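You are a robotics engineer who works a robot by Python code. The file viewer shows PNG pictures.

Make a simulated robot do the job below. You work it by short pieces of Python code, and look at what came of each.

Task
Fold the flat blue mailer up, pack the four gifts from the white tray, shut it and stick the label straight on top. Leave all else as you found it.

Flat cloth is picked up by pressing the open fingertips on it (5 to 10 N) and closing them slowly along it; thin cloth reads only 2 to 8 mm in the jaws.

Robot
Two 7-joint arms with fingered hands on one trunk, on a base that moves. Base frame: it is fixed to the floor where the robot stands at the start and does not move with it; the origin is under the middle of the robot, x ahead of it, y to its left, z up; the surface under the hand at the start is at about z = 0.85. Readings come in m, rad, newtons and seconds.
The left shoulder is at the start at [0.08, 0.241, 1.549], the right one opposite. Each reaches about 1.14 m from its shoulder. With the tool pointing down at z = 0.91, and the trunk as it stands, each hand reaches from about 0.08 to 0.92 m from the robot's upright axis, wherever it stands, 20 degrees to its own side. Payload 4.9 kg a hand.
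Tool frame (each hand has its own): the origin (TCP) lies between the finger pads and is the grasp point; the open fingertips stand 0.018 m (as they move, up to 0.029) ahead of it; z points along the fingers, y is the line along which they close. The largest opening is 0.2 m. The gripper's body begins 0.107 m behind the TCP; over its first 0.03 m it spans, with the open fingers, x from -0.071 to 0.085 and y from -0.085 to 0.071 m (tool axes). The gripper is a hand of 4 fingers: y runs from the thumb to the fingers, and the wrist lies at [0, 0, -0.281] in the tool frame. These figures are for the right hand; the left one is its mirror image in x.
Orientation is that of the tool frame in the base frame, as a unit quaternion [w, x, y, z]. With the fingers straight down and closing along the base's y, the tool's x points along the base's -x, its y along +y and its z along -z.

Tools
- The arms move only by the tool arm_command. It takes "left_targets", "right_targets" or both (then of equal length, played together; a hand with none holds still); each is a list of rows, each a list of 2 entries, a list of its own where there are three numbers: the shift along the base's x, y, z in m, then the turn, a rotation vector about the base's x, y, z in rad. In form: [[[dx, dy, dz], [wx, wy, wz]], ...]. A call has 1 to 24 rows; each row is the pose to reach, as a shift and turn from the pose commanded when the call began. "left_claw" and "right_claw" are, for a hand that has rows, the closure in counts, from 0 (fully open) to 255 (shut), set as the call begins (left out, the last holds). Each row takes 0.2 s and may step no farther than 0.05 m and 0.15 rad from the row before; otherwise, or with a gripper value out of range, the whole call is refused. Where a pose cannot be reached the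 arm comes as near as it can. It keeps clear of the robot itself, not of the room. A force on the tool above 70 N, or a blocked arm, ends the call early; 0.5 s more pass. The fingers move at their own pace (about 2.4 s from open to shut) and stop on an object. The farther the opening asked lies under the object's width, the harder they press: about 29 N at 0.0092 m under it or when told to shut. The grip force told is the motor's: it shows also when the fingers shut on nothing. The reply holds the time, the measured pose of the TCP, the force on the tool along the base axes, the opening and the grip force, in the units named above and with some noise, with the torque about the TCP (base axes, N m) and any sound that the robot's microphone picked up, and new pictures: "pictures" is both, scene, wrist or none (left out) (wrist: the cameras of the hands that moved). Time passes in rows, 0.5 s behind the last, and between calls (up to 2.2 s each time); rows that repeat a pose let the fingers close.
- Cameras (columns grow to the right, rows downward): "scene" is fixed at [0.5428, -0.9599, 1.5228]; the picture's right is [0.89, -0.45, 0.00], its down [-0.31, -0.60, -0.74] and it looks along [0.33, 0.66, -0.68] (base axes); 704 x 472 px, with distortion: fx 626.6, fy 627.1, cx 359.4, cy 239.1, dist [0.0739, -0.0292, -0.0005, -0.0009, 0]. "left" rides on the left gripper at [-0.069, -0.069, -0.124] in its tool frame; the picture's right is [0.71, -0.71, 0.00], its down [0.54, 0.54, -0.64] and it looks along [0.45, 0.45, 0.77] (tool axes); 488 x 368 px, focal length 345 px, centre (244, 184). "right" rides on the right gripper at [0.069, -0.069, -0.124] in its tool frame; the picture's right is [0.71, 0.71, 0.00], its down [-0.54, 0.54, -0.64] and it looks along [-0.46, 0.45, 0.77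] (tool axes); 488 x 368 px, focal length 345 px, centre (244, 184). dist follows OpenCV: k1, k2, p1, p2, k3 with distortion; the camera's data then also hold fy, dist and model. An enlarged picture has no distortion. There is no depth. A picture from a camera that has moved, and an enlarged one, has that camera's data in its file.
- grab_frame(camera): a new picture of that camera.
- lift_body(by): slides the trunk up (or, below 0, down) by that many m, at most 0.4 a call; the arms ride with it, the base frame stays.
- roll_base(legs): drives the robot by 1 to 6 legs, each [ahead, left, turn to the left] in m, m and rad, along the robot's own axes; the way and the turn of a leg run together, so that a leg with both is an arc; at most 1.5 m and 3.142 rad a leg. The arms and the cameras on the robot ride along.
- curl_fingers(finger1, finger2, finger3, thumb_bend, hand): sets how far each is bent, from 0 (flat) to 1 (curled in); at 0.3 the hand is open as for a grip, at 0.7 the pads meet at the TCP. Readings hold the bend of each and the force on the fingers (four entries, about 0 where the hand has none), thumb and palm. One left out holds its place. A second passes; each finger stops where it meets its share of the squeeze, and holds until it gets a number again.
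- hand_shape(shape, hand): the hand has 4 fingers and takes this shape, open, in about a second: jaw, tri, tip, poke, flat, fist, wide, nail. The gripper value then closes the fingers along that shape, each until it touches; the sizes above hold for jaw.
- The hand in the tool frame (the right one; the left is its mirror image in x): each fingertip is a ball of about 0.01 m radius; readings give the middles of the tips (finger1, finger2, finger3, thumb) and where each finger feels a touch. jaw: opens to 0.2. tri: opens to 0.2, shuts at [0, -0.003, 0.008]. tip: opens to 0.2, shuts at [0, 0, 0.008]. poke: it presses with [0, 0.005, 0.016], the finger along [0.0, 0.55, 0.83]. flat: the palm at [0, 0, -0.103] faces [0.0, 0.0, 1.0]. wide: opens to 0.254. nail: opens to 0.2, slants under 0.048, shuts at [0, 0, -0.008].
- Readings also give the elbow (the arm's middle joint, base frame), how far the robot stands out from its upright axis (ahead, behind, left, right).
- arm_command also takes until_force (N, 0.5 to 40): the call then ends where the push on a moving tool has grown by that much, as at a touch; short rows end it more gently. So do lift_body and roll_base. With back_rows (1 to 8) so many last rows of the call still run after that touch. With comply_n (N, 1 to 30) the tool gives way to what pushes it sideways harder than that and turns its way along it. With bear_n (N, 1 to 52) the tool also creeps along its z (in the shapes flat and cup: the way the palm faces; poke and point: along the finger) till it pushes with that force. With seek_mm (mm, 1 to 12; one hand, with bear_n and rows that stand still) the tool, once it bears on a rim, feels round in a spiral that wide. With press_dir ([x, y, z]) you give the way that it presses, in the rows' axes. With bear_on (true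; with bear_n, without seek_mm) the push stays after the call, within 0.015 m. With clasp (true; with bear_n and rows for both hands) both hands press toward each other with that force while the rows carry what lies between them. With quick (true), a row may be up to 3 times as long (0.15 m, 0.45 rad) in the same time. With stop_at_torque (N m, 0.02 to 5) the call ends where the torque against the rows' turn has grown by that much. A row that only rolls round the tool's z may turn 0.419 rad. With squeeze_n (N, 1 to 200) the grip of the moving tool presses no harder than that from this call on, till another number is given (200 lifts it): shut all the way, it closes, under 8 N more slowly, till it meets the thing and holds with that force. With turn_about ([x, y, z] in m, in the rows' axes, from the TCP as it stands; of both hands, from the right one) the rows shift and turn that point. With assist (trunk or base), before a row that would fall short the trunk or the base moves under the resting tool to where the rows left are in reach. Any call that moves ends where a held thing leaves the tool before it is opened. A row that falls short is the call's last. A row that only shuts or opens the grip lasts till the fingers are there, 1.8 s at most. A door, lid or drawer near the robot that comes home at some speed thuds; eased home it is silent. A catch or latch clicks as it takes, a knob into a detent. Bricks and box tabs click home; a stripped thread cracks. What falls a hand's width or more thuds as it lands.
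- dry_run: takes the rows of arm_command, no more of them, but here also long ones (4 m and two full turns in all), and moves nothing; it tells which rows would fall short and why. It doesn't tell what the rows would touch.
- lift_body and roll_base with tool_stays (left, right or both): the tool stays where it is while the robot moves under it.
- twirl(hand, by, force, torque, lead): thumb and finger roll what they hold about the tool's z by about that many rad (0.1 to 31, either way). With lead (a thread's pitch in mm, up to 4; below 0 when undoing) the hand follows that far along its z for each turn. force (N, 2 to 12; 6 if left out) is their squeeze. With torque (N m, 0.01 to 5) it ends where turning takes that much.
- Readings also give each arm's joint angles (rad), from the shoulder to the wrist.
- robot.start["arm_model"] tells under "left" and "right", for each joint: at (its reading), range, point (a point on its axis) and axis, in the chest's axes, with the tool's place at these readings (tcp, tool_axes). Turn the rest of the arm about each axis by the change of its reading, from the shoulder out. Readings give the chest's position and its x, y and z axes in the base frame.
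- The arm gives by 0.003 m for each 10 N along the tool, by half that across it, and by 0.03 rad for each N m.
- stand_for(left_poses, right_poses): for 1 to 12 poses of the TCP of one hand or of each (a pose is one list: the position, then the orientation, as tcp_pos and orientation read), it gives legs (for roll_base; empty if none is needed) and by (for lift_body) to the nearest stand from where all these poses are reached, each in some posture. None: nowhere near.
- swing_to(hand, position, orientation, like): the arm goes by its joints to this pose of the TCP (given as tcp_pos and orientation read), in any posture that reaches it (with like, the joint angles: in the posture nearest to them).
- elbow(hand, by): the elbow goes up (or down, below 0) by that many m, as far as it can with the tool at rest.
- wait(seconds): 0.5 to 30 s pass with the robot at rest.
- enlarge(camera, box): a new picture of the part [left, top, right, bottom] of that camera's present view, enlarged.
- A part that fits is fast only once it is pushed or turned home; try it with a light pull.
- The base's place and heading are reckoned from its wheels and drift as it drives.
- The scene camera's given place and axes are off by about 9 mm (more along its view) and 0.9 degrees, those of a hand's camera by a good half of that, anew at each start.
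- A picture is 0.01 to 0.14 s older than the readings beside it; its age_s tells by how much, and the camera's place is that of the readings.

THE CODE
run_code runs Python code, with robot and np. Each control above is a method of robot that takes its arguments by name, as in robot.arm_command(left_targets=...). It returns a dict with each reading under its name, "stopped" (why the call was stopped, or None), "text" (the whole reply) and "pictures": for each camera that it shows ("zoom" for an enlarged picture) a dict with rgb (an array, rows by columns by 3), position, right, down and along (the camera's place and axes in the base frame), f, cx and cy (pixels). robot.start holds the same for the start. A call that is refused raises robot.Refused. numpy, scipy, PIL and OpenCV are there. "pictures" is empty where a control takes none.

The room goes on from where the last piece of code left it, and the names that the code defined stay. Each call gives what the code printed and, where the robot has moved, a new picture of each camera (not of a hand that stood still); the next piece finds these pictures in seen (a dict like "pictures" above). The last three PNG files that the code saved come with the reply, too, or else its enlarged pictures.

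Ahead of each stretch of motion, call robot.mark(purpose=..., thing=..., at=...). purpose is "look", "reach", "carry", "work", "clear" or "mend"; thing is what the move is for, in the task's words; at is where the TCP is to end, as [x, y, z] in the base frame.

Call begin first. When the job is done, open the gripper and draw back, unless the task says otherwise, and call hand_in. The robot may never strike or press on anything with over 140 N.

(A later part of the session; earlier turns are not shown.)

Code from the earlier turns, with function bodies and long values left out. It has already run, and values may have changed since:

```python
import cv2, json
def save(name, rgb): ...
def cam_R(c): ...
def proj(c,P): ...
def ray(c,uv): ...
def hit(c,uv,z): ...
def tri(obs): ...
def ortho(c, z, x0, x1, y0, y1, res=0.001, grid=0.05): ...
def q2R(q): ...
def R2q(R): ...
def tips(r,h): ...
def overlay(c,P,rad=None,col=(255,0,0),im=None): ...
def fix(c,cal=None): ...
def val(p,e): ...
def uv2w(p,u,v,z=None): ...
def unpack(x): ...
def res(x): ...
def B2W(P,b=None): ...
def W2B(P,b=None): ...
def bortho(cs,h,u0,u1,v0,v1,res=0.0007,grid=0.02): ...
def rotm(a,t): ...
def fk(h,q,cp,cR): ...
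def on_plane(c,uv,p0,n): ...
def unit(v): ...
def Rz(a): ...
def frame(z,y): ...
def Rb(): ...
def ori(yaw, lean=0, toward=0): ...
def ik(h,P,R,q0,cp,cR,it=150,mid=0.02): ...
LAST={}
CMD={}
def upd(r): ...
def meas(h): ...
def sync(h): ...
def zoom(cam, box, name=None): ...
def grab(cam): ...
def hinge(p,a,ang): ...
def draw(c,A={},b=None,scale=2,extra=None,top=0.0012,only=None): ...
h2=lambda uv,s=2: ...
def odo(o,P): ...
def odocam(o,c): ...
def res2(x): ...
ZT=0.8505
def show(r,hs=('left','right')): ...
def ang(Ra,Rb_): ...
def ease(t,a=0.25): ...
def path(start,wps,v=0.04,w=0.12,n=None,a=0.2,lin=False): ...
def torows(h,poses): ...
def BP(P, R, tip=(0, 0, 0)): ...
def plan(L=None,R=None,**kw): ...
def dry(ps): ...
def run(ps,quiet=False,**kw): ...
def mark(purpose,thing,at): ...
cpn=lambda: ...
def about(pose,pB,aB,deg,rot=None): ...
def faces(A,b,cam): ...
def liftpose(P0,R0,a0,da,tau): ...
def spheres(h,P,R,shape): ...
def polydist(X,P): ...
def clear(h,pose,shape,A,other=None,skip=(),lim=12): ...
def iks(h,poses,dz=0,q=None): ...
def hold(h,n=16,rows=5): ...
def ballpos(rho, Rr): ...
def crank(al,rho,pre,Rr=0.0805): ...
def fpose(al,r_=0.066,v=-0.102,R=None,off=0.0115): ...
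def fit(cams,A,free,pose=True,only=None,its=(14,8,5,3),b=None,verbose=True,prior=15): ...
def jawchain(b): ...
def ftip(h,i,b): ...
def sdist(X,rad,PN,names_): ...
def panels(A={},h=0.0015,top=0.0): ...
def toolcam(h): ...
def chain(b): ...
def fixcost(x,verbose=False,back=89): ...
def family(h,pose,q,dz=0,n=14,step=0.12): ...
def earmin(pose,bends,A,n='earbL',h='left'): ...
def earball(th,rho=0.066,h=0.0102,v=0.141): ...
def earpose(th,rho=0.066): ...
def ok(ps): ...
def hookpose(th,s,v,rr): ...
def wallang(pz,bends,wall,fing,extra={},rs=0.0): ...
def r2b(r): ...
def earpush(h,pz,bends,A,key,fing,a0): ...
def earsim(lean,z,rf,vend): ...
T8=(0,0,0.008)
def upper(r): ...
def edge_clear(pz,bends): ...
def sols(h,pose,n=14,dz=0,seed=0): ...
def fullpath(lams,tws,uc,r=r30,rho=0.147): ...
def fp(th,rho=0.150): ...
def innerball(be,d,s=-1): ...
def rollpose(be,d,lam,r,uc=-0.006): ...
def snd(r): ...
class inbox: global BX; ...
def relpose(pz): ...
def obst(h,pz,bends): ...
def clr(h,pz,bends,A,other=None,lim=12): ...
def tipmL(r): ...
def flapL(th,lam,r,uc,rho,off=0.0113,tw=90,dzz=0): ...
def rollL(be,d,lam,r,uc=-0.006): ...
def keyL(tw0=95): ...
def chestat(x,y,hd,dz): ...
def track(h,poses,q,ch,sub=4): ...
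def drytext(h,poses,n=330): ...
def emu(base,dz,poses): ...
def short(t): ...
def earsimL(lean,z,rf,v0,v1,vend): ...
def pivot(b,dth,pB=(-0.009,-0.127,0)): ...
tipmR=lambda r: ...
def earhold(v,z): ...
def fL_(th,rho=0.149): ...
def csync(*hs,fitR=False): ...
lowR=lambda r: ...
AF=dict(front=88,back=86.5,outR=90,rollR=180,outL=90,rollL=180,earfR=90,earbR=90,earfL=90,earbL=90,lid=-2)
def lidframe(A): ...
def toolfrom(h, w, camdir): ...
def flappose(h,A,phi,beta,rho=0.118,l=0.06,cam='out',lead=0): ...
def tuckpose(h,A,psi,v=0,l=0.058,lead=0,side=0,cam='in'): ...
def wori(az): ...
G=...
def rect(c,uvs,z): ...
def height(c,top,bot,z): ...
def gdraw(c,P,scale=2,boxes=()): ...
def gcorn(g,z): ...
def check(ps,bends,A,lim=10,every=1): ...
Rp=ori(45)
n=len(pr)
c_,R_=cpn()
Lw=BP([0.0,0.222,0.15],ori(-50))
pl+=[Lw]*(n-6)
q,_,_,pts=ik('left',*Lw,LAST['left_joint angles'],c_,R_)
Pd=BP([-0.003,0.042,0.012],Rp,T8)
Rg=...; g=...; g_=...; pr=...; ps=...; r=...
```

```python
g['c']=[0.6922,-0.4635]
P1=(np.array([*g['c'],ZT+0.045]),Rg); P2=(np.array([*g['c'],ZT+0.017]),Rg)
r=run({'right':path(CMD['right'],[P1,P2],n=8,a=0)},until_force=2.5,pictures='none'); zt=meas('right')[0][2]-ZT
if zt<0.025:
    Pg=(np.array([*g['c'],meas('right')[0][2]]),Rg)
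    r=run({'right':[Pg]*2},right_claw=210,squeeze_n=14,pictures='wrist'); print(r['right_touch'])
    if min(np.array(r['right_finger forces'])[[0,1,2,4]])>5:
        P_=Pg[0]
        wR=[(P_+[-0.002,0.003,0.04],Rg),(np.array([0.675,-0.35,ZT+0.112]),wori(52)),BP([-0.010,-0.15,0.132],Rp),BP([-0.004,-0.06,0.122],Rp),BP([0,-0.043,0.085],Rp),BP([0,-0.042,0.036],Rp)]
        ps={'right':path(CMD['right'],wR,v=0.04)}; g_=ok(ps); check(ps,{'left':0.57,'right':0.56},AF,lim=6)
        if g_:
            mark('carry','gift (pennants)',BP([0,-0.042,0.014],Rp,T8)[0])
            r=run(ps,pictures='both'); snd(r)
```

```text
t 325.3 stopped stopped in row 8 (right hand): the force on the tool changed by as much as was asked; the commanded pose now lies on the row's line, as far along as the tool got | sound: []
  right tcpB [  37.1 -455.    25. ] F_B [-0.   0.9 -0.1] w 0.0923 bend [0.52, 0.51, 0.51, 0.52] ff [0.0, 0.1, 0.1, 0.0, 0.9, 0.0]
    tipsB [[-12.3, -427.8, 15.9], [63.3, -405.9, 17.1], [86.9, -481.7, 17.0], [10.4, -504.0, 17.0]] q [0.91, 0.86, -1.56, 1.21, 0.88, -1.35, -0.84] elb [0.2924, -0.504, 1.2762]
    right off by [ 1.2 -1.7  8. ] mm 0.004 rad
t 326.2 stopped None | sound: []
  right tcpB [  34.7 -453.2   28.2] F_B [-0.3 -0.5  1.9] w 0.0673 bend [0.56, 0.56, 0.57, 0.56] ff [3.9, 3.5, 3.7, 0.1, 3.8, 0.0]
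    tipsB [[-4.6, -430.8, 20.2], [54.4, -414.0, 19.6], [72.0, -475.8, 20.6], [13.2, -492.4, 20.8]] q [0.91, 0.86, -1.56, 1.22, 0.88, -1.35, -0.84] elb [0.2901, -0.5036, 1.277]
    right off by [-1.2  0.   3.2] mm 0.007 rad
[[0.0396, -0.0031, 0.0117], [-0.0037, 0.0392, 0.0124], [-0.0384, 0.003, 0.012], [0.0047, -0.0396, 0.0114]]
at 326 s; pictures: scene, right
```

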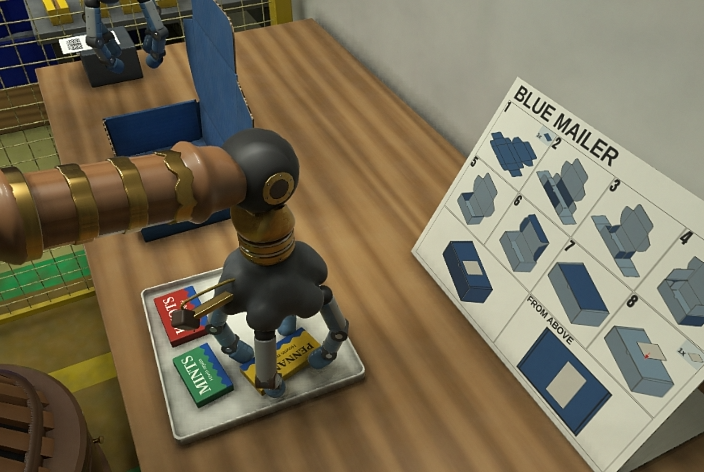

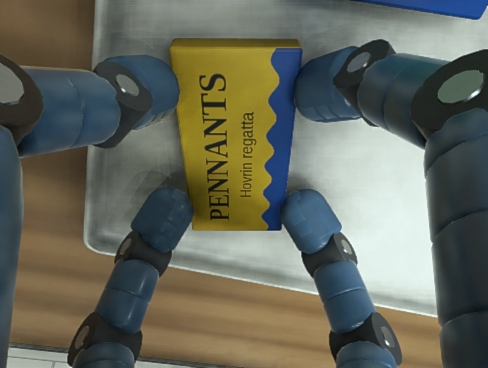

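```python
mark('mend','gift (pennants)',[*g['c'],ZT+0.022])
csync('right'); print((CMD['right'][0]-meas('right')[0]).round(4))
P0=(meas('right')[0].copy(),Rg); P0[0][2]=CMD['right'][0][2]; P0[0][:2]=CMD['right'][0][:2]
P2=(np.array([*P0[0][:2],ZT+0.015]),Rg)
r=run({'right':[P0]+path(P0,[P2],n=4,a=0)},right_claw=173,until_force=2.5,pictures='none'); zt=meas('right')[0][2]-ZT; print(r['right_touch'])
if zt<0.0235:
    Pg=CMD['right']
    r=run({'right':[Pg]*2},right_claw=210,squeeze_n=14,pictures='wrist'); print(r['right_touch'])
```

```text
[ 0.0002  0.0003 -0.0028]
t 326.8 stopped stopped in row 1 (right hand): the force on the tool changed by as much as was asked; the commanded pose now lies on the row's line, as far along as the tool got | sound: []
  right tcpB [  34.9 -453.    28.7] F_B [-0.2 -0.5  0.4] w 0.0721 bend [0.56, 0.56, 0.56, 0.55] ff [0.3, 0.2, 0.6, 0.1, 0.3, 0.1]
    tipsB [[-5.3, -429.6, 20.9], [54.7, -411.2, 20.6], [72.4, -476.0, 21.1], [12.9, -493.8, 21.7]] q [0.91, 0.86, -1.56, 1.22, 0.88, -1.35, -0.84] elb [0.2901, -0.5036, 1.277]
    right off by [ 0.  -0.1 13.7] mm 0.007 rad
[[0.0408, -0.004, 0.012], None, [-0.038, 0.0038, 0.0119], [0.0056, -0.0407, 0.0118]]
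at 327 s; pictures: scene, right
```

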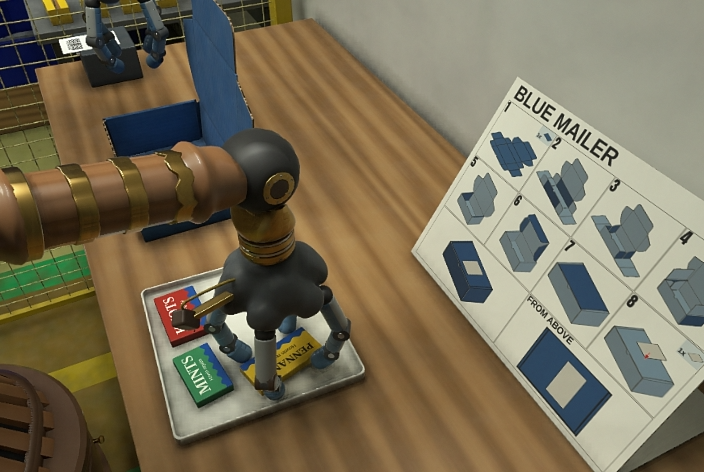

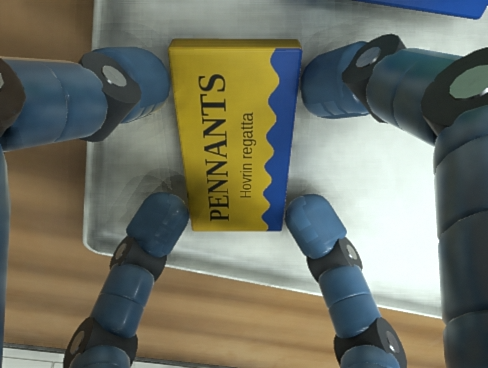

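```python
csync('right'); CMD['right']=(CMD['right'][0],Rg); print((CMD['right'][0]-meas('right')[0]).round(4))
dz=ZT+0.0215-meas('right')[0][2]
P2=(CMD['right'][0]+[0,0,dz],Rg)
r=run({'right':[CMD['right']]+path(CMD['right'],[P2],n=2,a=0)},right_claw=173,pictures='none'); zt=meas('right')[0][2]-ZT; print(r['right_touch'])
if zt<0.024:
    Pg=CMD['right']
    r=run({'right':[Pg]*2},right_claw=210,squeeze_n=14,pictures='wrist'); print(r['right_touch'])
```

```text
[ 0.001  -0.0015 -0.0016]
t 327.9 stopped None | sound: []
  right tcpB [  35.5 -453.2   22.9] F_B [-0.9 -0.9  5.7] w 0.0826 bend [0.54, 0.54, 0.54, 0.53] ff [3.0, 1.0, 1.7, 0.1, 0.1, 0.1]
    tipsB [[-9.5, -429.1, 15.5], [59.8, -407.7, 14.8], [80.5, -477.2, 14.7], [11.6, -497.8, 15.4]] q [0.91, 0.85, -1.56, 1.2, 0.88, -1.34, -0.85] elb [0.2926, -0.4984, 1.2738]
    right off by [-0.5  1.3  3. ] mm 0.006 rad
[[0.0502, -0.0002, 0.0199], [-0.0011, 0.0496, 0.02], [-0.0497, 0.0011, 0.0198], None]
t 329.2 stopped None | sound: []
  right tcpB [  35.7 -455.    20.4] F_B [-0.8 -1.1  2.4] w 0.0713 bend [0.58, 0.58, 0.58, 0.56] ff [9.8, 9.2, 9.3, 0.1, 11.6, 0.1]
    tipsB [[1.4, -433.3, 14.7], [52.5, -417.3, 14.4], [71.2, -477.2, 14.3], [16.0, -492.6, 14.0]] q [0.9, 0.85, -1.56, 1.2, 0.88, -1.34, -0.85] elb [0.2919, -0.5013, 1.2754]
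    right off by [-0.3 -0.5  0.5] mm 0.008 rad
[[0.0386, -0.0016, 0.0086], [-0.0018, 0.0354, 0.0052], [-0.0373, 0.0024, 0.0062], [0.004, -0.0393, 0.0081]]
at 329 s; pictures: scene, right
```

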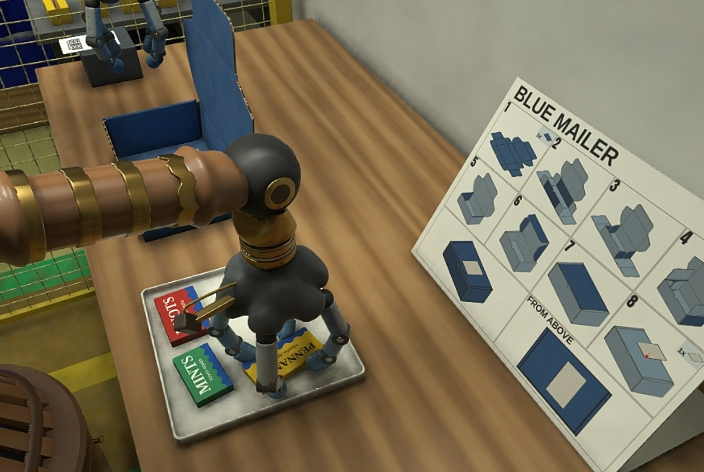

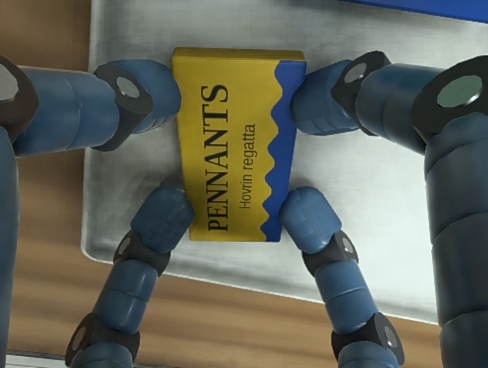

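```python
P_=CMD['right'][0]
wR=[(P_+[-0.002,0.003,0.04],Rg),(np.array([0.675,-0.35,ZT+0.112]),wori(52)),BP([-0.010,-0.15,0.132],Rp),BP([-0.004,-0.06,0.122],Rp),BP([0,-0.043,0.085],Rp),BP([0,-0.042,0.033],Rp)]
ps={'right':path(CMD['right'],wR,v=0.04)}; g_=ok(ps); check(ps,{'left':0.57,'right':0.56},AF,lim=6)
if g_:
    mark('carry','gift (pennants)',BP([0,-0.042,0.014],Rp,T8)[0])
    r=run(ps,pictures='both'); snd(r)
```

```text
17 rows: ok
  0 ['r:f1.2-tray -10']
  1 ['r:f1.2-tray 0']
t 333.7 stopped None | sound: []
  right tcpB [  0.7 -42.3  32.1] F_B [ 0.7 -0.3  1. ] w 0.0715 bend [0.58, 0.58, 0.58, 0.55] ff [14.2, 14.6, 14.3, 0.1, 14.6, 0.1]
    tipsB [[-27.0, -12.5, 24.5], [29.5, -11.7, 24.7], [28.3, -73.1, 26.1], [-28.7, -72.9, 25.6]] q [0.34, 0.69, -1.44, 1.38, 0.68, -1.5, 0.07] elb [0.3749, -0.3314, 1.225]
    right off by [ 0.7 -0.3 -0.9] mm 0.008 rad
sound: []
at 334 s; pictures: scene, right
```

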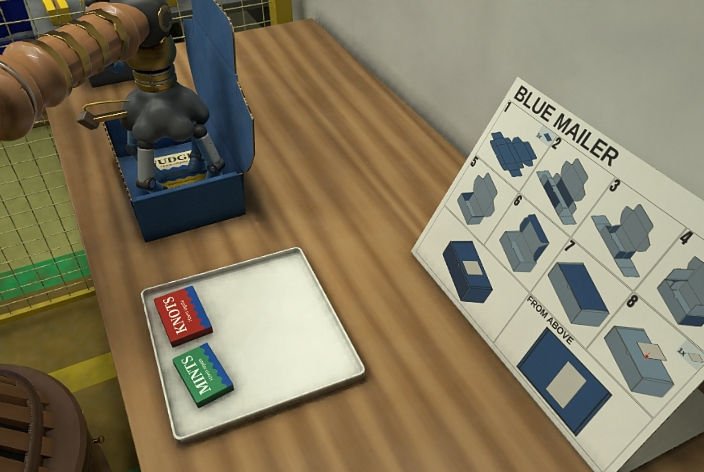

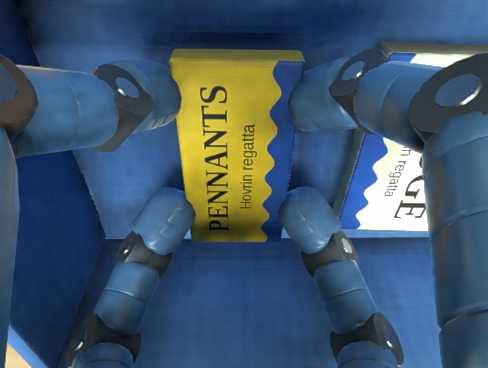

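```python
zK=zoom('scene',[132,275,252,365],'b.png'); zM=zoom('scene',[145,335,285,445],'c.png')
```

```text
at 334 s; pictures: b.png, c.png
```

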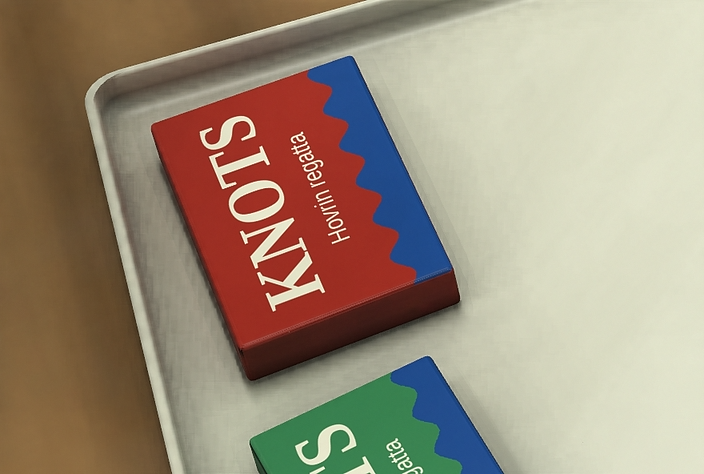

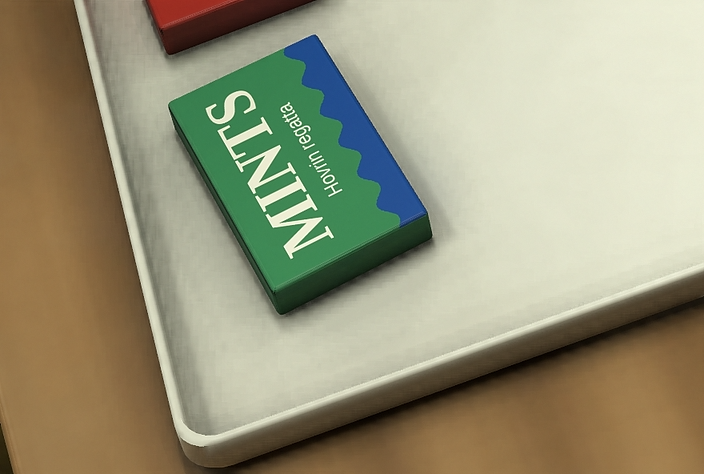

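```python
fK=fix(zK); fM=fix(zM); z=ZT+0.02; off=np.array([-0.0012,-0.0018])
kk=rect(fK,[(150,124),(352,54),(454,269),(241,346)],z); mm=rect(fM,[(167,102),(316,33),(429,211),(277,288)],z); print(kk,mm)
G['KNOTS'].update(c=list(kk[0][:2]+off),a=90+(kk[3]+kk[4]+90)/2); G['MINTS'].update(c=list(mm[0][:2]+off),a=90+(mm[3]+mm[4]+90)/2); print(G)
Pd=BP([0,-0.042,0.0125],Rp,T8)
r=run({'right':path(CMD['right'],[Pd],n=3,a=0)},until_force=3); snd(r)
if W2B(meas('right')[0])[2]<0.0245:
    csync('right'); CMD['right']=(CMD['right'][0],Pd[1])
    g=G['MINTS']; Rg=wori(g['a']-45); Pv=(np.array([g['c'][0]-0.002,g['c'][1],ZT+0.052]),Rg)
    wR=[BP([0,-0.043,0.075],Rp),BP([-0.008,-0.07,0.124],Rp),BP([-0.035,-0.19,0.128],Rp),(np.array([0.602,-0.37,ZT+0.10]),wori(50)),Pv]
    pr=[CMD['right']]+path(CMD['right'],wR,v=0.042); ps={'right':pr}; g_=ok(ps); check(ps,{'left':0.57,'right':0.52},AF,lim=5)
    if g_:
        mark('reach','gift (mints)',[*g['c'],ZT+0.022])
        r=run(ps,right_claw=168,pictures='both'); snd(r)
        cR=r['pictures']['right']; save('a.png',gdraw(cR,tips(r,'right'),boxes=[gcorn(g,0.017),gcorn(G['KNOTS'],0.017)]))
```

```text
(array([ 0.6002, -0.3263,  0.8705]), np.float64(0.0551), np.float64(0.0866), np.float64(0.2), np.float64(-89.1)) (array([ 0.5958, -0.4351,  0.8705]), np.float64(0.0469), np.float64(0.0786), np.float64(6.1), np.float64(-83.0))
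{'FUDGE': {'c': [0.722, -0.332], 'a': 26, 'L': 0.099, 'W': 0.053}, 'PENNANTS': {'c': [0.6922, -0.4635], 'a': 13.5, 'L': 0.099, 'W': 0.048}, 'KNOTS': {'c': [np.float64(0.599), np.float64(-0.3281)], 'a': np.float64(90.55000000000001), 'L': 0.086, 'W': 0.055}, 'MINTS': {'c': [np.float64(0.5946), np.float64(-0.4369)], 'a': np.float64(96.55), 'L': 0.079, 'W': 0.047}}
t 334.8 stopped None | sound: []
  right tcpB [ -0.3 -41.2  20.7] F_B [ 0.1 -0.7 -0.1] w 0.0715 bend [0.58, 0.58, 0.58, 0.55] ff [14.2, 14.8, 14.3, 0.0, 14.6, 0.1]
    tipsB [[-28.1, -11.4, 13.1], [28.5, -10.5, 13.2], [27.2, -72.0, 14.7], [-29.8, -71.7, 14.3]] q [0.33, 0.68, -1.44, 1.35, 0.67, -1.48, 0.07] elb [0.3722, -0.3254, 1.2237]
    right off by [-0.3  0.8  0.2] mm 0.01 rad
sound: []
16 rows: ok
  0 ['r:f1.2-base -0', 'r:f1.2-table 3']
t 339.3 stopped None | sound: []
  right tcpB [ -65.6 -433.3   52.3] F_B [ 0.9  0.1 -0.2] w 0.0858 bend [0.53, 0.53, 0.53, 0.53] ff [0.1, 0.0, 0.1, 0.0, 0.0, 0.0]
    tipsB [[-109.2, -403.0, 44.0], [-34.7, -389.8, 44.3], [-22.3, -464.1, 43.8], [-96.9, -476.6, 44.4]] q [1.23, 0.82, -1.76, 1.61, 0.8, -1.47, -0.6] elb [0.1902, -0.5297, 1.2553]
    right off by [-0.7 -1.6  0.3] mm 0.009 rad
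sound: []
at 339 s; pictures: scene, right, a.png
```

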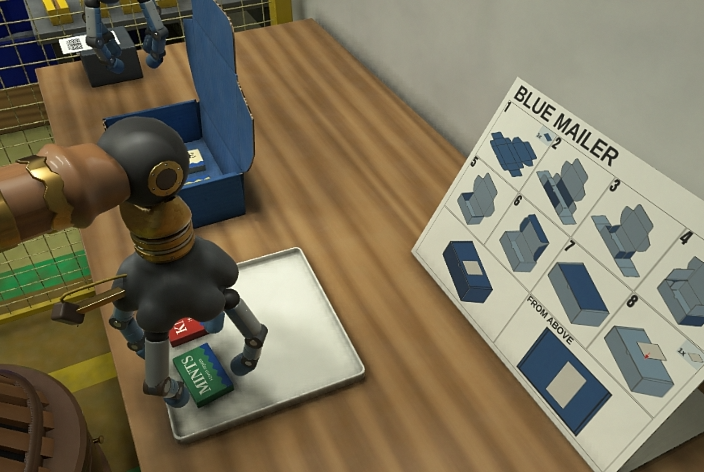

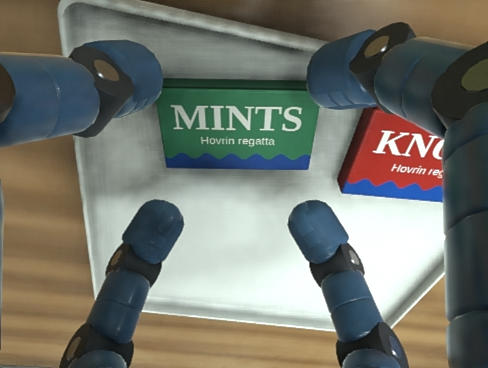

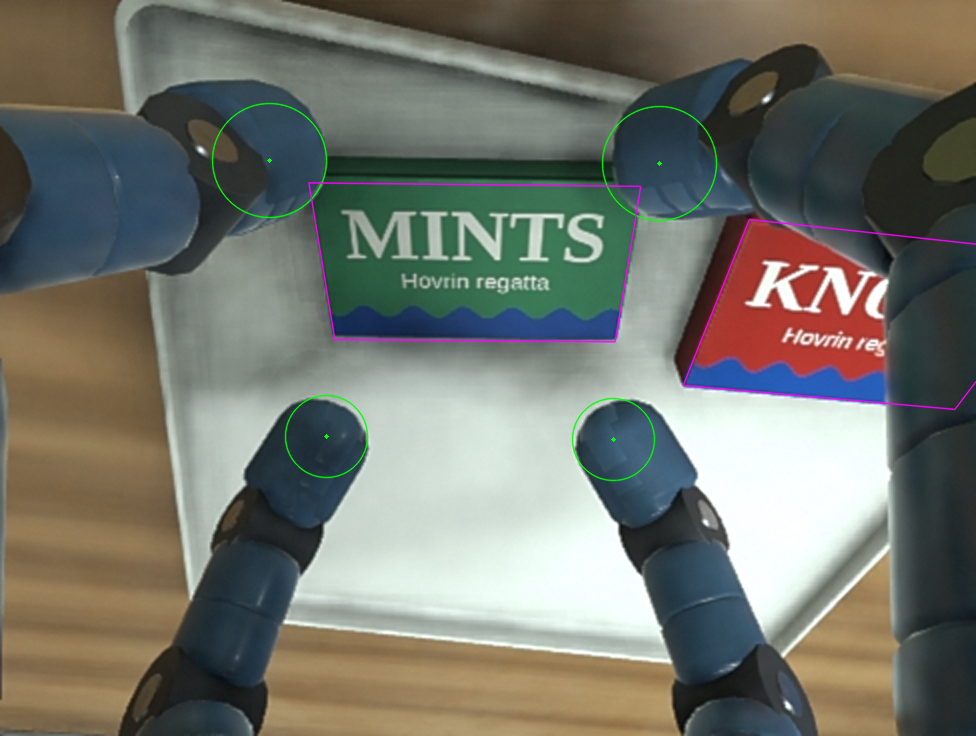

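```python
zR=zoom('right',[150,0,390,180],'a.png'); f_=fix(zR)
print(zR['rgb'].shape)
save('a.png',cv2.resize(zR['rgb'],None,fx=2,fy=2,interpolation=cv2.INTER_CUBIC))
save('b.png',ortho(fix(cR),ZT+0.017,0.52,0.66,-0.52,-0.30,res=0.00025,grid=0.01))
print((tips(r,'right')-[0,0,ZT]).round(4))
```

```text
(368, 488, 3)
[[ 0.5498 -0.406   0.044 ]
 [ 0.6249 -0.3966  0.0443]
 [ 0.6335 -0.4714  0.0438]
 [ 0.5584 -0.4801  0.0444]]
at 339 s; pictures: a.png, b.png
```

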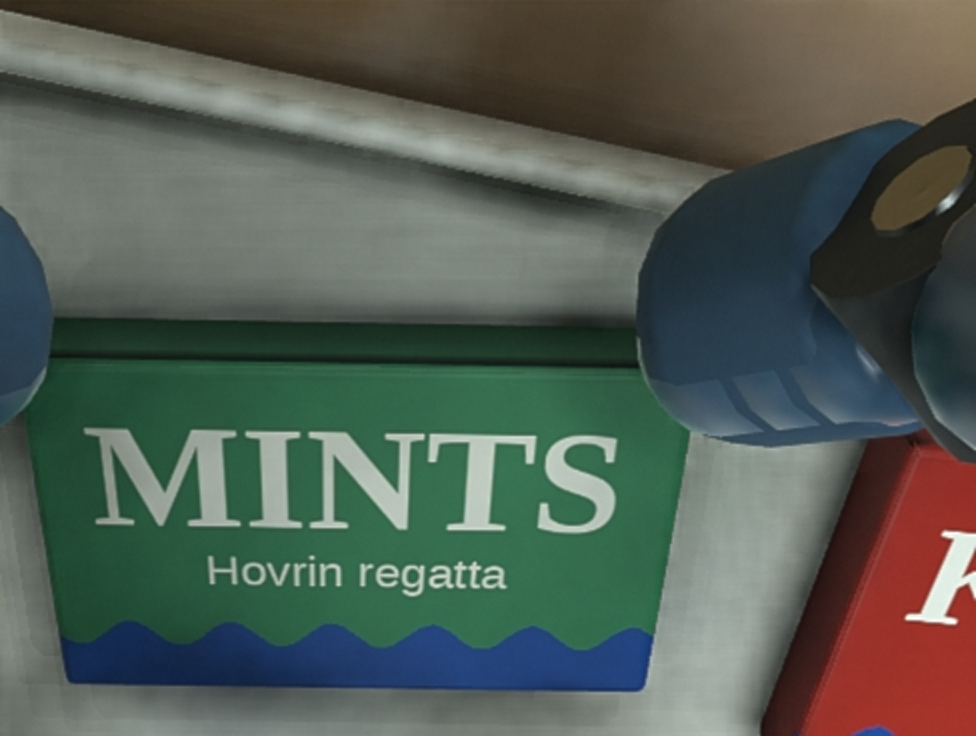

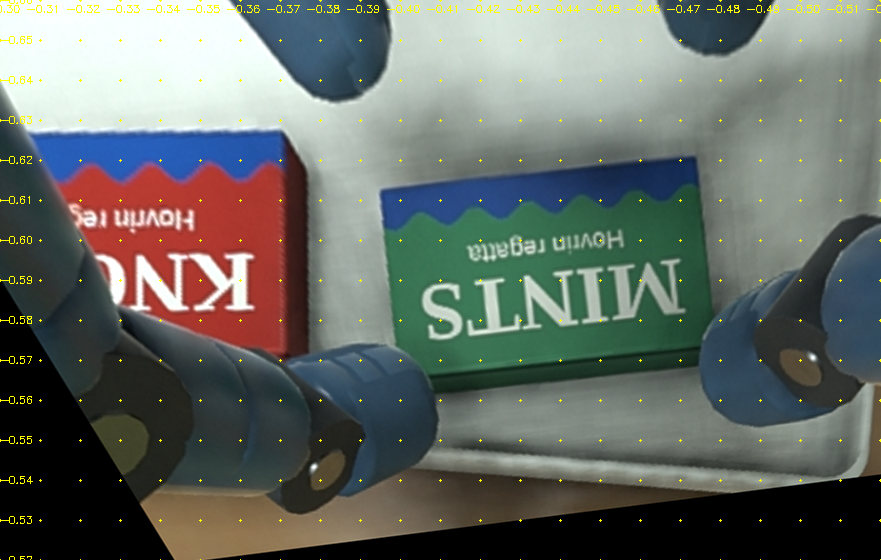

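```python
Rg=wori(g['a']-45-4); e=CMD['right'][0]-meas('right')[0]; e[2]=0
W=[(np.array([0.5975,-0.438,ZT+0.036])+e,Rg),(np.array([0.5985,-0.438,ZT+0.029])+e,Rg),(np.array([0.601,-0.438,ZT+0.0215])+e,Rg)]
r=run({'right':path(CMD['right'],W,n=7,a=0)},until_force=6,pictures='wrist'); print(r['right_touch'],(tips(r,'right')-[0,0,ZT]).round(4))
if meas('right')[0][2]-ZT<0.0238:
    Pg=CMD['right']
    r=run({'right':[Pg]*2},right_claw=210,squeeze_n=14,pictures='wrist'); print(r['right_touch'])
```

```text
t 341.6 stopped stopped in row 7 (right hand): the force on the tool changed by as much as was asked; the commanded pose now lies on the row's line, as far along as the tool got | sound: []
  right tcpB [ -56.1 -431.3   23.1] F_B [1.1 0.5 0.4] w 0.0862 bend [0.53, 0.53, 0.53, 0.53] ff [0.8, 0.4, 0.0, 0.1, 0.0, 0.1]
    tipsB [[-97.5, -398.0, 15.1], [-22.2, -390.1, 15.3], [-15.1, -465.0, 14.3], [-90.3, -472.2, 15.0]] q [1.19, 0.78, -1.73, 1.52, 0.78, -1.42, -0.57] elb [0.2012, -0.5147, 1.2483]
    right off by [-0.4 -0.6  1.6] mm 0.007 rad
[[0.064, -0.0043, 0.008], [-0.0028, 0.0524, 0.0202], None, None] [[ 0.5618 -0.4016  0.0151]
 [ 0.6373 -0.3975  0.0153]
 [ 0.6407 -0.4727  0.0143]
 [ 0.5652 -0.4761  0.015 ]]
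t 343.4 stopped None | sound: []
  right tcpB [ -55.9 -429.6   22.4] F_B [ 0.7 -0.4  0.7] w 0.0675 bend [0.59, 0.59, 0.57, 0.57] ff [10.8, 10.5, 16.2, 0.0, 15.7, 0.0]
    tipsB [[-88.5, -408.5, 16.5], [-28.9, -402.9, 16.3], [-21.2, -452.8, 16.3], [-82.0, -461.7, 15.8]] q [1.19, 0.78, -1.73, 1.52, 0.78, -1.42, -0.57] elb [0.2031, -0.5169, 1.2493]
    right off by [ 0.2  1.7 -0.7] mm 0.002 rad
[[0.035, 0.0015, 0.0128], [-0.0003, 0.0342, 0.0071], [-0.0379, -0.0007, 0.0065], [-0.0053, -0.0352, 0.0077]]
at 343 s; pictures: scene, right
```

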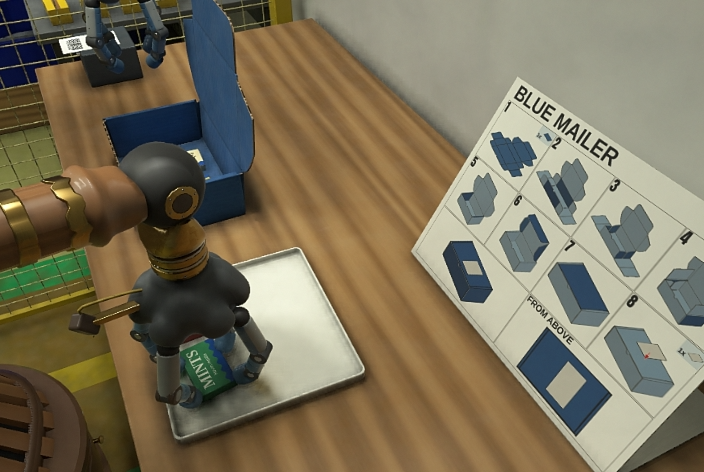

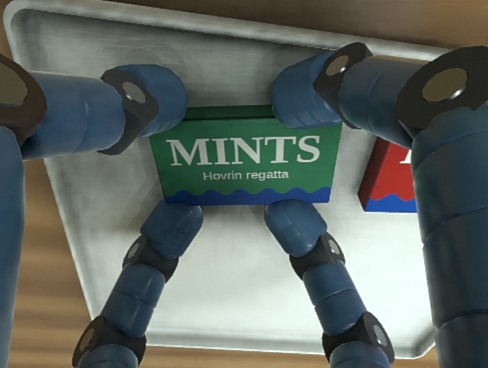

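```python
P_=CMD['right'][0]; Rq=ori(135)
wR=[(P_+[0.002,0.003,0.04],wori(52)),(np.array([0.615,-0.36,ZT+0.11]),wori(80)),BP([-0.03,-0.17,0.132],ori(120)),BP([-0.006,-0.06,0.124],Rq),BP([0,-0.043,0.088],Rq),BP([0,-0.042,0.046],Rq)]
ps={'right':path(CMD['right'],wR,v=0.04,w=0.14)}; g_=ok(ps); check(ps,{'left':0.57,'right':0.57},AF,lim=6)
if g_:
    mark('carry','gift (mints)',BP([0,-0.042,0.027],Rq,T8)[0])
    r=run(ps,pictures='both'); snd(r); print(r['right_touch'])
```

```text
18 rows: ok
  0 ['r:f1.2-tray -10']
  1 ['r:f3.2-tray 2']
t 348.3 stopped None | sound: []
  right tcpB [  1.8 -41.1  45.9] F_B [ 0.  -0.1 -0.3] w 0.066 bend [0.59, 0.59, 0.57, 0.57] ff [13.0, 13.6, 17.1, 0.0, 17.9, 0.0]
    tipsB [[-23.6, -71.0, 40.0], [-23.0, -11.5, 40.3], [28.3, -8.8, 40.2], [30.4, -69.0, 38.5]] q [0.35, 0.91, -1.71, 1.41, 0.92, -1.35, -1.33] elb [0.4238, -0.3676, 1.2886]
    right off by [ 1.8  0.9 -0.1] mm 0.006 rad
sound: []
[[0.0358, 0.0008, 0.0108], [0.0014, 0.0341, 0.007], [-0.0383, -0.0011, 0.0079], [-0.0038, -0.0347, 0.0074]]
at 348 s; pictures: scene, right
```

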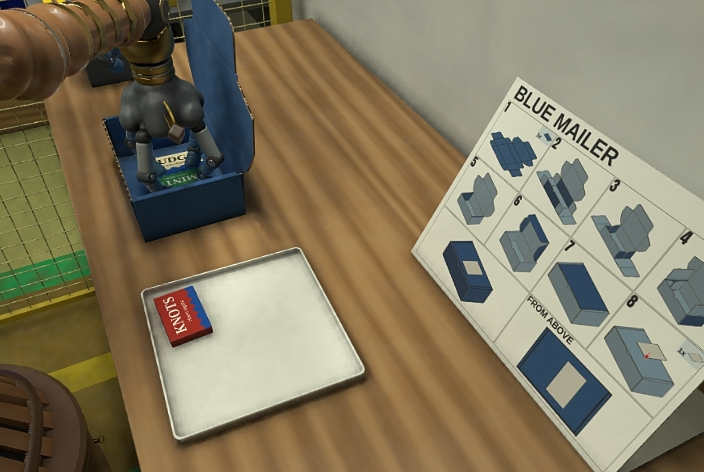

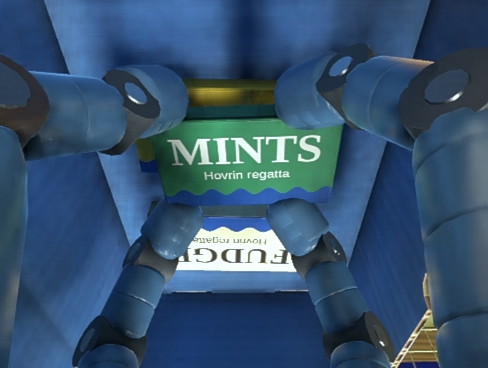

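```python
Pd=BP([-0.001,-0.0425,0.022],Rq,T8)
r=run({'right':path(CMD['right'],[Pd],n=4,a=0)},until_force=3); snd(r)
if r['stopped']:
    csync('right'); CMD['right']=(CMD['right'][0],Pd[1])
    g=G['KNOTS']; Rg=wori(g['a']-45-4); Pv=(np.array([0.604,g['c'][1]-0.002,ZT+0.046]),Rg)
    wR=[BP([-0.001,-0.043,0.08],Rq),BP([-0.008,-0.07,0.124],ori(133)),BP([-0.04,-0.18,0.128],ori(105)),(np.array([0.606,-0.29,ZT+0.10]),wori(62)),Pv]
    pr=[CMD['right']]+path(CMD['right'],wR,v=0.042,w=0.14); ps={'right':pr}; g_=ok(ps); check(ps,{'left':0.57,'right':0.51},AF,lim=5)
    if g_:
        mark('reach','gift (knots)',[*g['c'],ZT+0.022])
        r=run(ps,right_claw=160,pictures='both'); snd(r)
        cR=r['pictures']['right']; save('a.png',gdraw(cR,tips(r,'right'),boxes=[gcorn(g,0.017)]))
        save('b.png',ortho(fix(cR),ZT+0.017,0.52,0.66,-0.42,-0.22,res=0.00025,grid=0.01)); print((tips(r,'right')-[0,0,ZT]).round(4),r['right_tcp_pos'])
```

```text
t 349.8 stopped stopped in row 4 (right hand): the force on the tool changed by as much as was asked; the commanded pose now lies on the row's line, as far along as the tool got | sound: []
  right tcpB [ -0.7 -40.9  32.4] F_B [-0.5 -0.3  0.5] w 0.0662 bend [0.59, 0.59, 0.57, 0.57] ff [13.0, 13.6, 17.0, 0.1, 17.6, 0.1]
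    tipsB [[-25.9, -71.0, 26.5], [-25.6, -11.4, 26.9], [25.8, -8.5, 26.6], [28.1, -68.7, 24.9]] q [0.35, 0.89, -1.72, 1.39, 0.91, -1.33, -1.34] elb [0.4189, -0.3603, 1.282]
    right off by [0.3 1.6 2.4] mm 0.008 rad
sound: ["stopped in row 4 (right hand): the force on the tool changed by as much as was asked; the commanded pose now lies on the row's line, as far along as the tool got"]
18 rows: ok
  16 ['r:f1.2-tray 4']
  17 ['r:f1.2-tray 1']
t 355.4 stopped None | sound: []
  right tcpB [ -57.9 -325.5   46.9] F_B [ 0.8 -0.2  0.5] w 0.0941 bend [0.51, 0.51, 0.51, 0.51] ff [0.0, 0.0, 0.0, 0.0, 0.0, 0.0]
    tipsB [[-98.3, -285.4, 39.1], [-17.5, -285.1, 39.3], [-18.6, -367.1, 38.9], [-99.5, -365.3, 38.8]] q [1.12, 0.68, -1.71, 1.66, 0.67, -1.56, -0.3] elb [0.2107, -0.4725, 1.2184]
    right off by [ 1.  -1.1  0.9] mm 0.005 rad
sound: []
[[ 0.5665 -0.2891  0.0391]
 [ 0.6473 -0.2929  0.0393]
 [ 0.6421 -0.3747  0.0389]
 [ 0.5613 -0.3689  0.0388]] [0.6049, -0.3312, 0.8974]
at 355 s; pictures: scene, right, a.png, b.png
```

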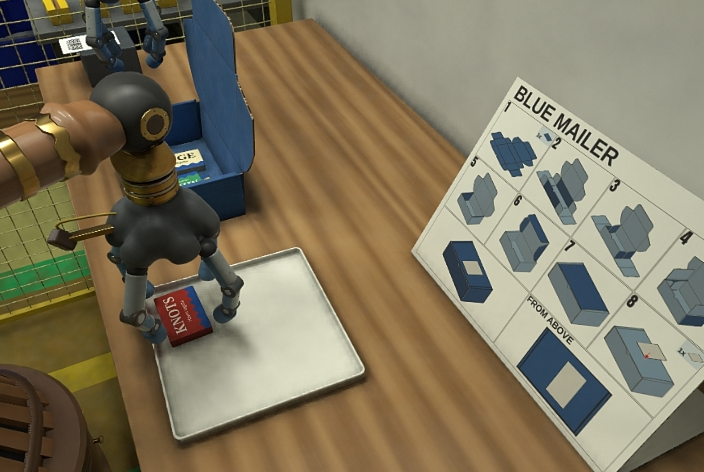

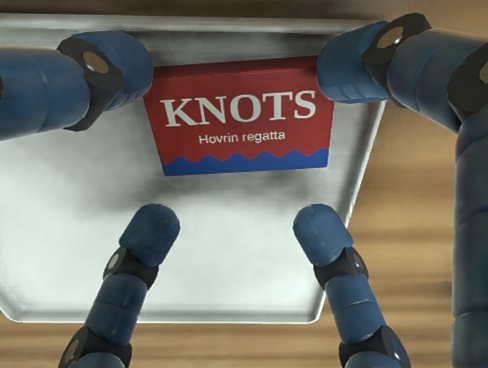

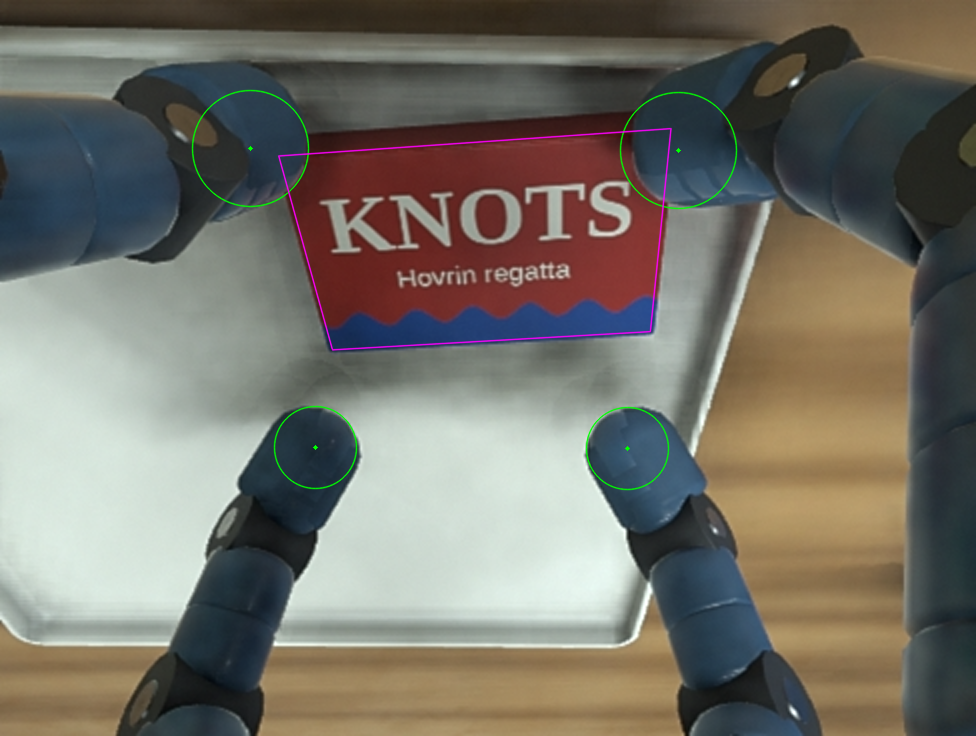

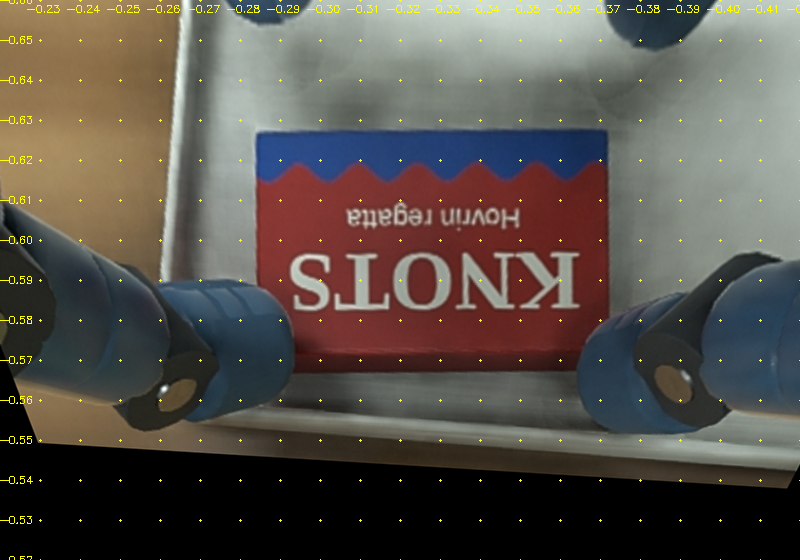

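```python
e=CMD['right'][0]-meas('right')[0]; e[2]=0
Pa=(np.array([0.6086,-0.3315,ZT+0.030])+e,Rg)
Pm=(np.array([0.6086,-0.3315,ZT+0.040])+e,Rg)
r=run({'right':path(CMD['right'],[Pm,Pa],n=4,a=0)},until_force=1.5,pictures='none'); print(r['right_touch'],(tips(r,'right')-[0,0,ZT]).round(4))
if r['stopped']:
    mark('work','gift (knots)',meas('right')[0]+[0.012,0,0])
    rows=[[[0,0,0],[0,0,0]]]+[[[0.013*k/4,-0.0006*k/4,0],[0,0,0]] for k in range(1,5)]
    r=upd(robot.arm_command(right_targets=rows,bear_n=2.5,press_dir=[0,0,-1],pictures='both')); sync('right'); show(r,('right',)); print(r['right_touch'],(tips(r,'right')-[0,0,ZT]).round(4))
    cR=r['pictures']['right']; save('b.png',ortho(fix(cR),ZT+0.017,0.52,0.66,-0.42,-0.22,res=0.00025,grid=0.01))
```

```text
t 356.8 stopped stopped in row 4 (right hand): the force on the tool changed by as much as was asked; the commanded pose now lies on the row's line, as far along as the tool got | sound: []
  right tcpB [ -53.3 -325.9   37.7] F_B [ 0.7 -0.2  1.2] w 0.0936 bend [0.51, 0.51, 0.51, 0.51] ff [1.2, 0.1, 0.0, 0.1, 0.0, 0.0]
    tipsB [[-93.7, -285.7, 30.0], [-12.9, -285.5, 30.1], [-14.0, -367.5, 29.5], [-94.9, -365.7, 29.6]] q [1.1, 0.67, -1.7, 1.63, 0.66, -1.54, -0.31] elb [0.2174, -0.4712, 1.2171]
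    right off by [ 1.9 -1.3  7.7] mm 0.004 rad
[[0.0567, 0.0032, 0.0201], None, None, None] [[ 0.5711 -0.2897  0.03  ]
 [ 0.6518 -0.2935  0.0301]
 [ 0.6467 -0.3753  0.0295]
 [ 0.5659 -0.3695  0.0296]]
t 358.3 stopped None | sound: []
  right tcpB [ -42.3 -323.2   38. ] F_B [-1.3  0.4  1.8] w 0.0937 bend [0.51, 0.51, 0.51, 0.51] ff [2.4, 0.0, 0.0, 0.0, 0.1, 0.0]
    tipsB [[-82.1, -282.7, 29.0], [-2.1, -282.7, 30.3], [-2.9, -364.7, 29.6], [-83.9, -363.1, 30.0]] q [1.06, 0.68, -1.67, 1.59, 0.68, -1.53, -0.32] elb [0.2299, -0.4682, 1.2178]
[[0.0572, 0.0009, 0.0208], None, None, None] [[ 0.5829 -0.2872  0.029 ]
 [ 0.6628 -0.2913  0.0303]
 [ 0.6579 -0.3731  0.0296]
 [ 0.5771 -0.3675  0.03  ]]
at 358 s; pictures: scene, right, b.png
```

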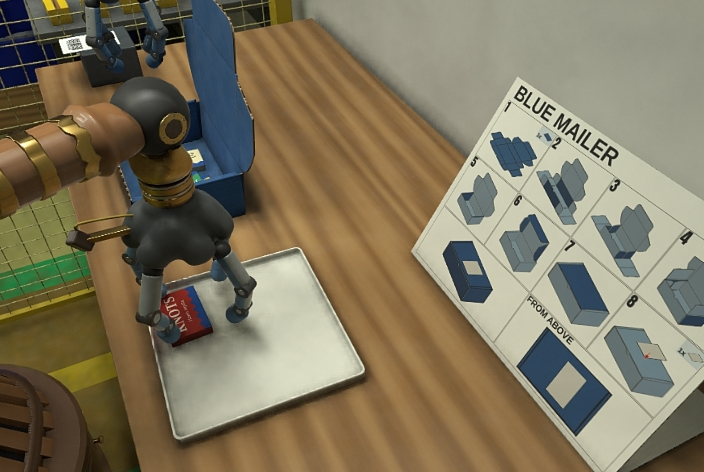

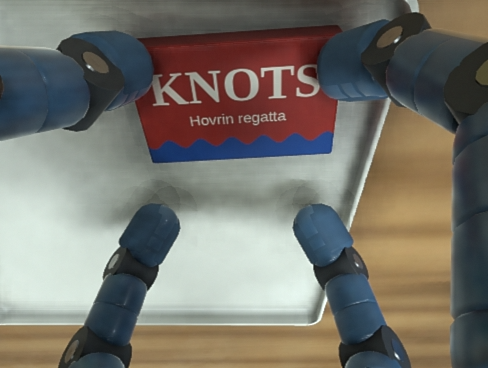

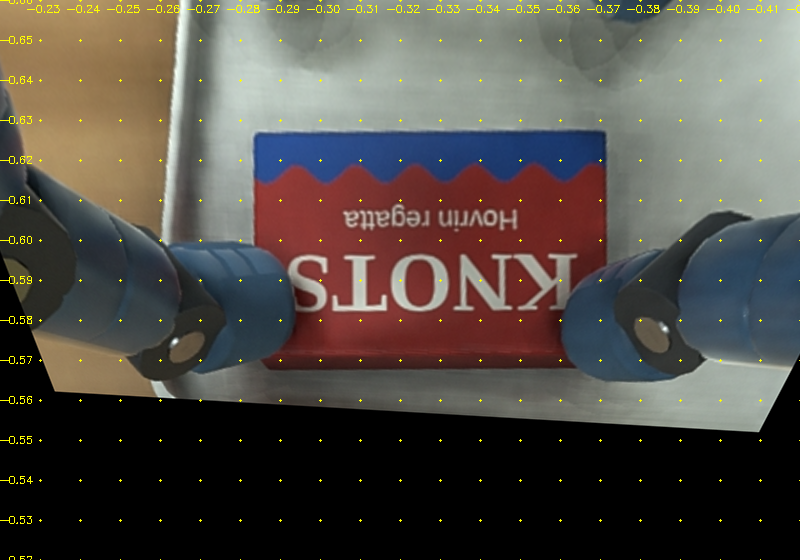

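```python
csync('right'); CMD['right']=(CMD['right'][0],Rg); print((CMD['right'][0]-meas('right')[0]).round(4))
mark('mend','gift (knots)',[0.6114,-0.326,ZT+0.022])
W=[(np.array([0.616,-0.340,ZT+0.047]),Rg),(np.array([0.6025,-0.398,ZT+0.047]),Rg),(np.array([0.6008,-0.408,ZT+0.039]),Rg)]
r=run({'right':path(CMD['right'],W,v=0.03)},pictures='wrist'); print((tips(r,'right')-[0,0,ZT]).round(4))
e=CMD['right'][0]-meas('right')[0]
W=[(np.array([0.6015,-0.408,ZT+0.030])+e,Rg),(np.array([0.6046,-0.408,ZT+0.0232])+e,Rg)]
r=run({'right':path(CMD['right'],W,n=4,a=0)},until_force=6,pictures='wrist'); print(r['right_touch'],(tips(r,'right')-[0,0,ZT]).round(4))
cR=r['pictures']['right']; save('b.png',ortho(fix(cR),ZT+0.017,0.52,0.66,-0.48,-0.26,res=0.00025,grid=0.01))
```

```text
[ 0.0003 -0.0012 -0.002 ]
t 359.5 stopped None | sound: []
  right tcpB [ -60.6 -403.7   39.4] F_B [-0.2 -0.4 -0.1] w 0.0942 bend [0.51, 0.51, 0.51, 0.51] ff [0.0, 0.2, 0.0, 0.1, 0.0, 0.0]
    tipsB [[-100.5, -362.6, 31.4], [-20.3, -363.2, 31.9], [-21.2, -445.2, 31.2], [-102.1, -443.6, 31.2]] q [1.2, 0.71, -1.7, 1.6, 0.71, -1.51, -0.44] elb [0.1927, -0.4931, 1.2292]
    right off by [-2.4 -1.3  0.4] mm 0.001 rad
[[ 0.5605 -0.3661  0.0314]
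 [ 0.6405 -0.3708  0.0319]
 [ 0.6356 -0.4526  0.0312]
 [ 0.5548 -0.447   0.0312]]
t 360.6 stopped None | sound: []
  right tcpB [ -52.2 -402.2   23.2] F_B [ 0.1 -0.7  0.7] w 0.0941 bend [0.51, 0.51, 0.51, 0.51] ff [0.3, 1.1, 0.3, 0.0, 0.0, 0.0]
    tipsB [[-92.1, -361.1, 15.2], [-11.9, -361.7, 15.7], [-12.8, -443.7, 15.0], [-93.7, -442.1, 15.0]] q [1.17, 0.7, -1.68, 1.54, 0.7, -1.48, -0.45] elb [0.2057, -0.4915, 1.2244]
    right off by [-0.2 -1.3  0.4] mm 0.001 rad
[None, [0.0012, 0.0556, 0.0207], None, None] [[ 0.569  -0.365   0.0152]
 [ 0.649  -0.3697  0.0157]
 [ 0.6441 -0.4515  0.015 ]
 [ 0.5633 -0.4459  0.015 ]]
at 361 s; pictures: scene, right, b.png
```

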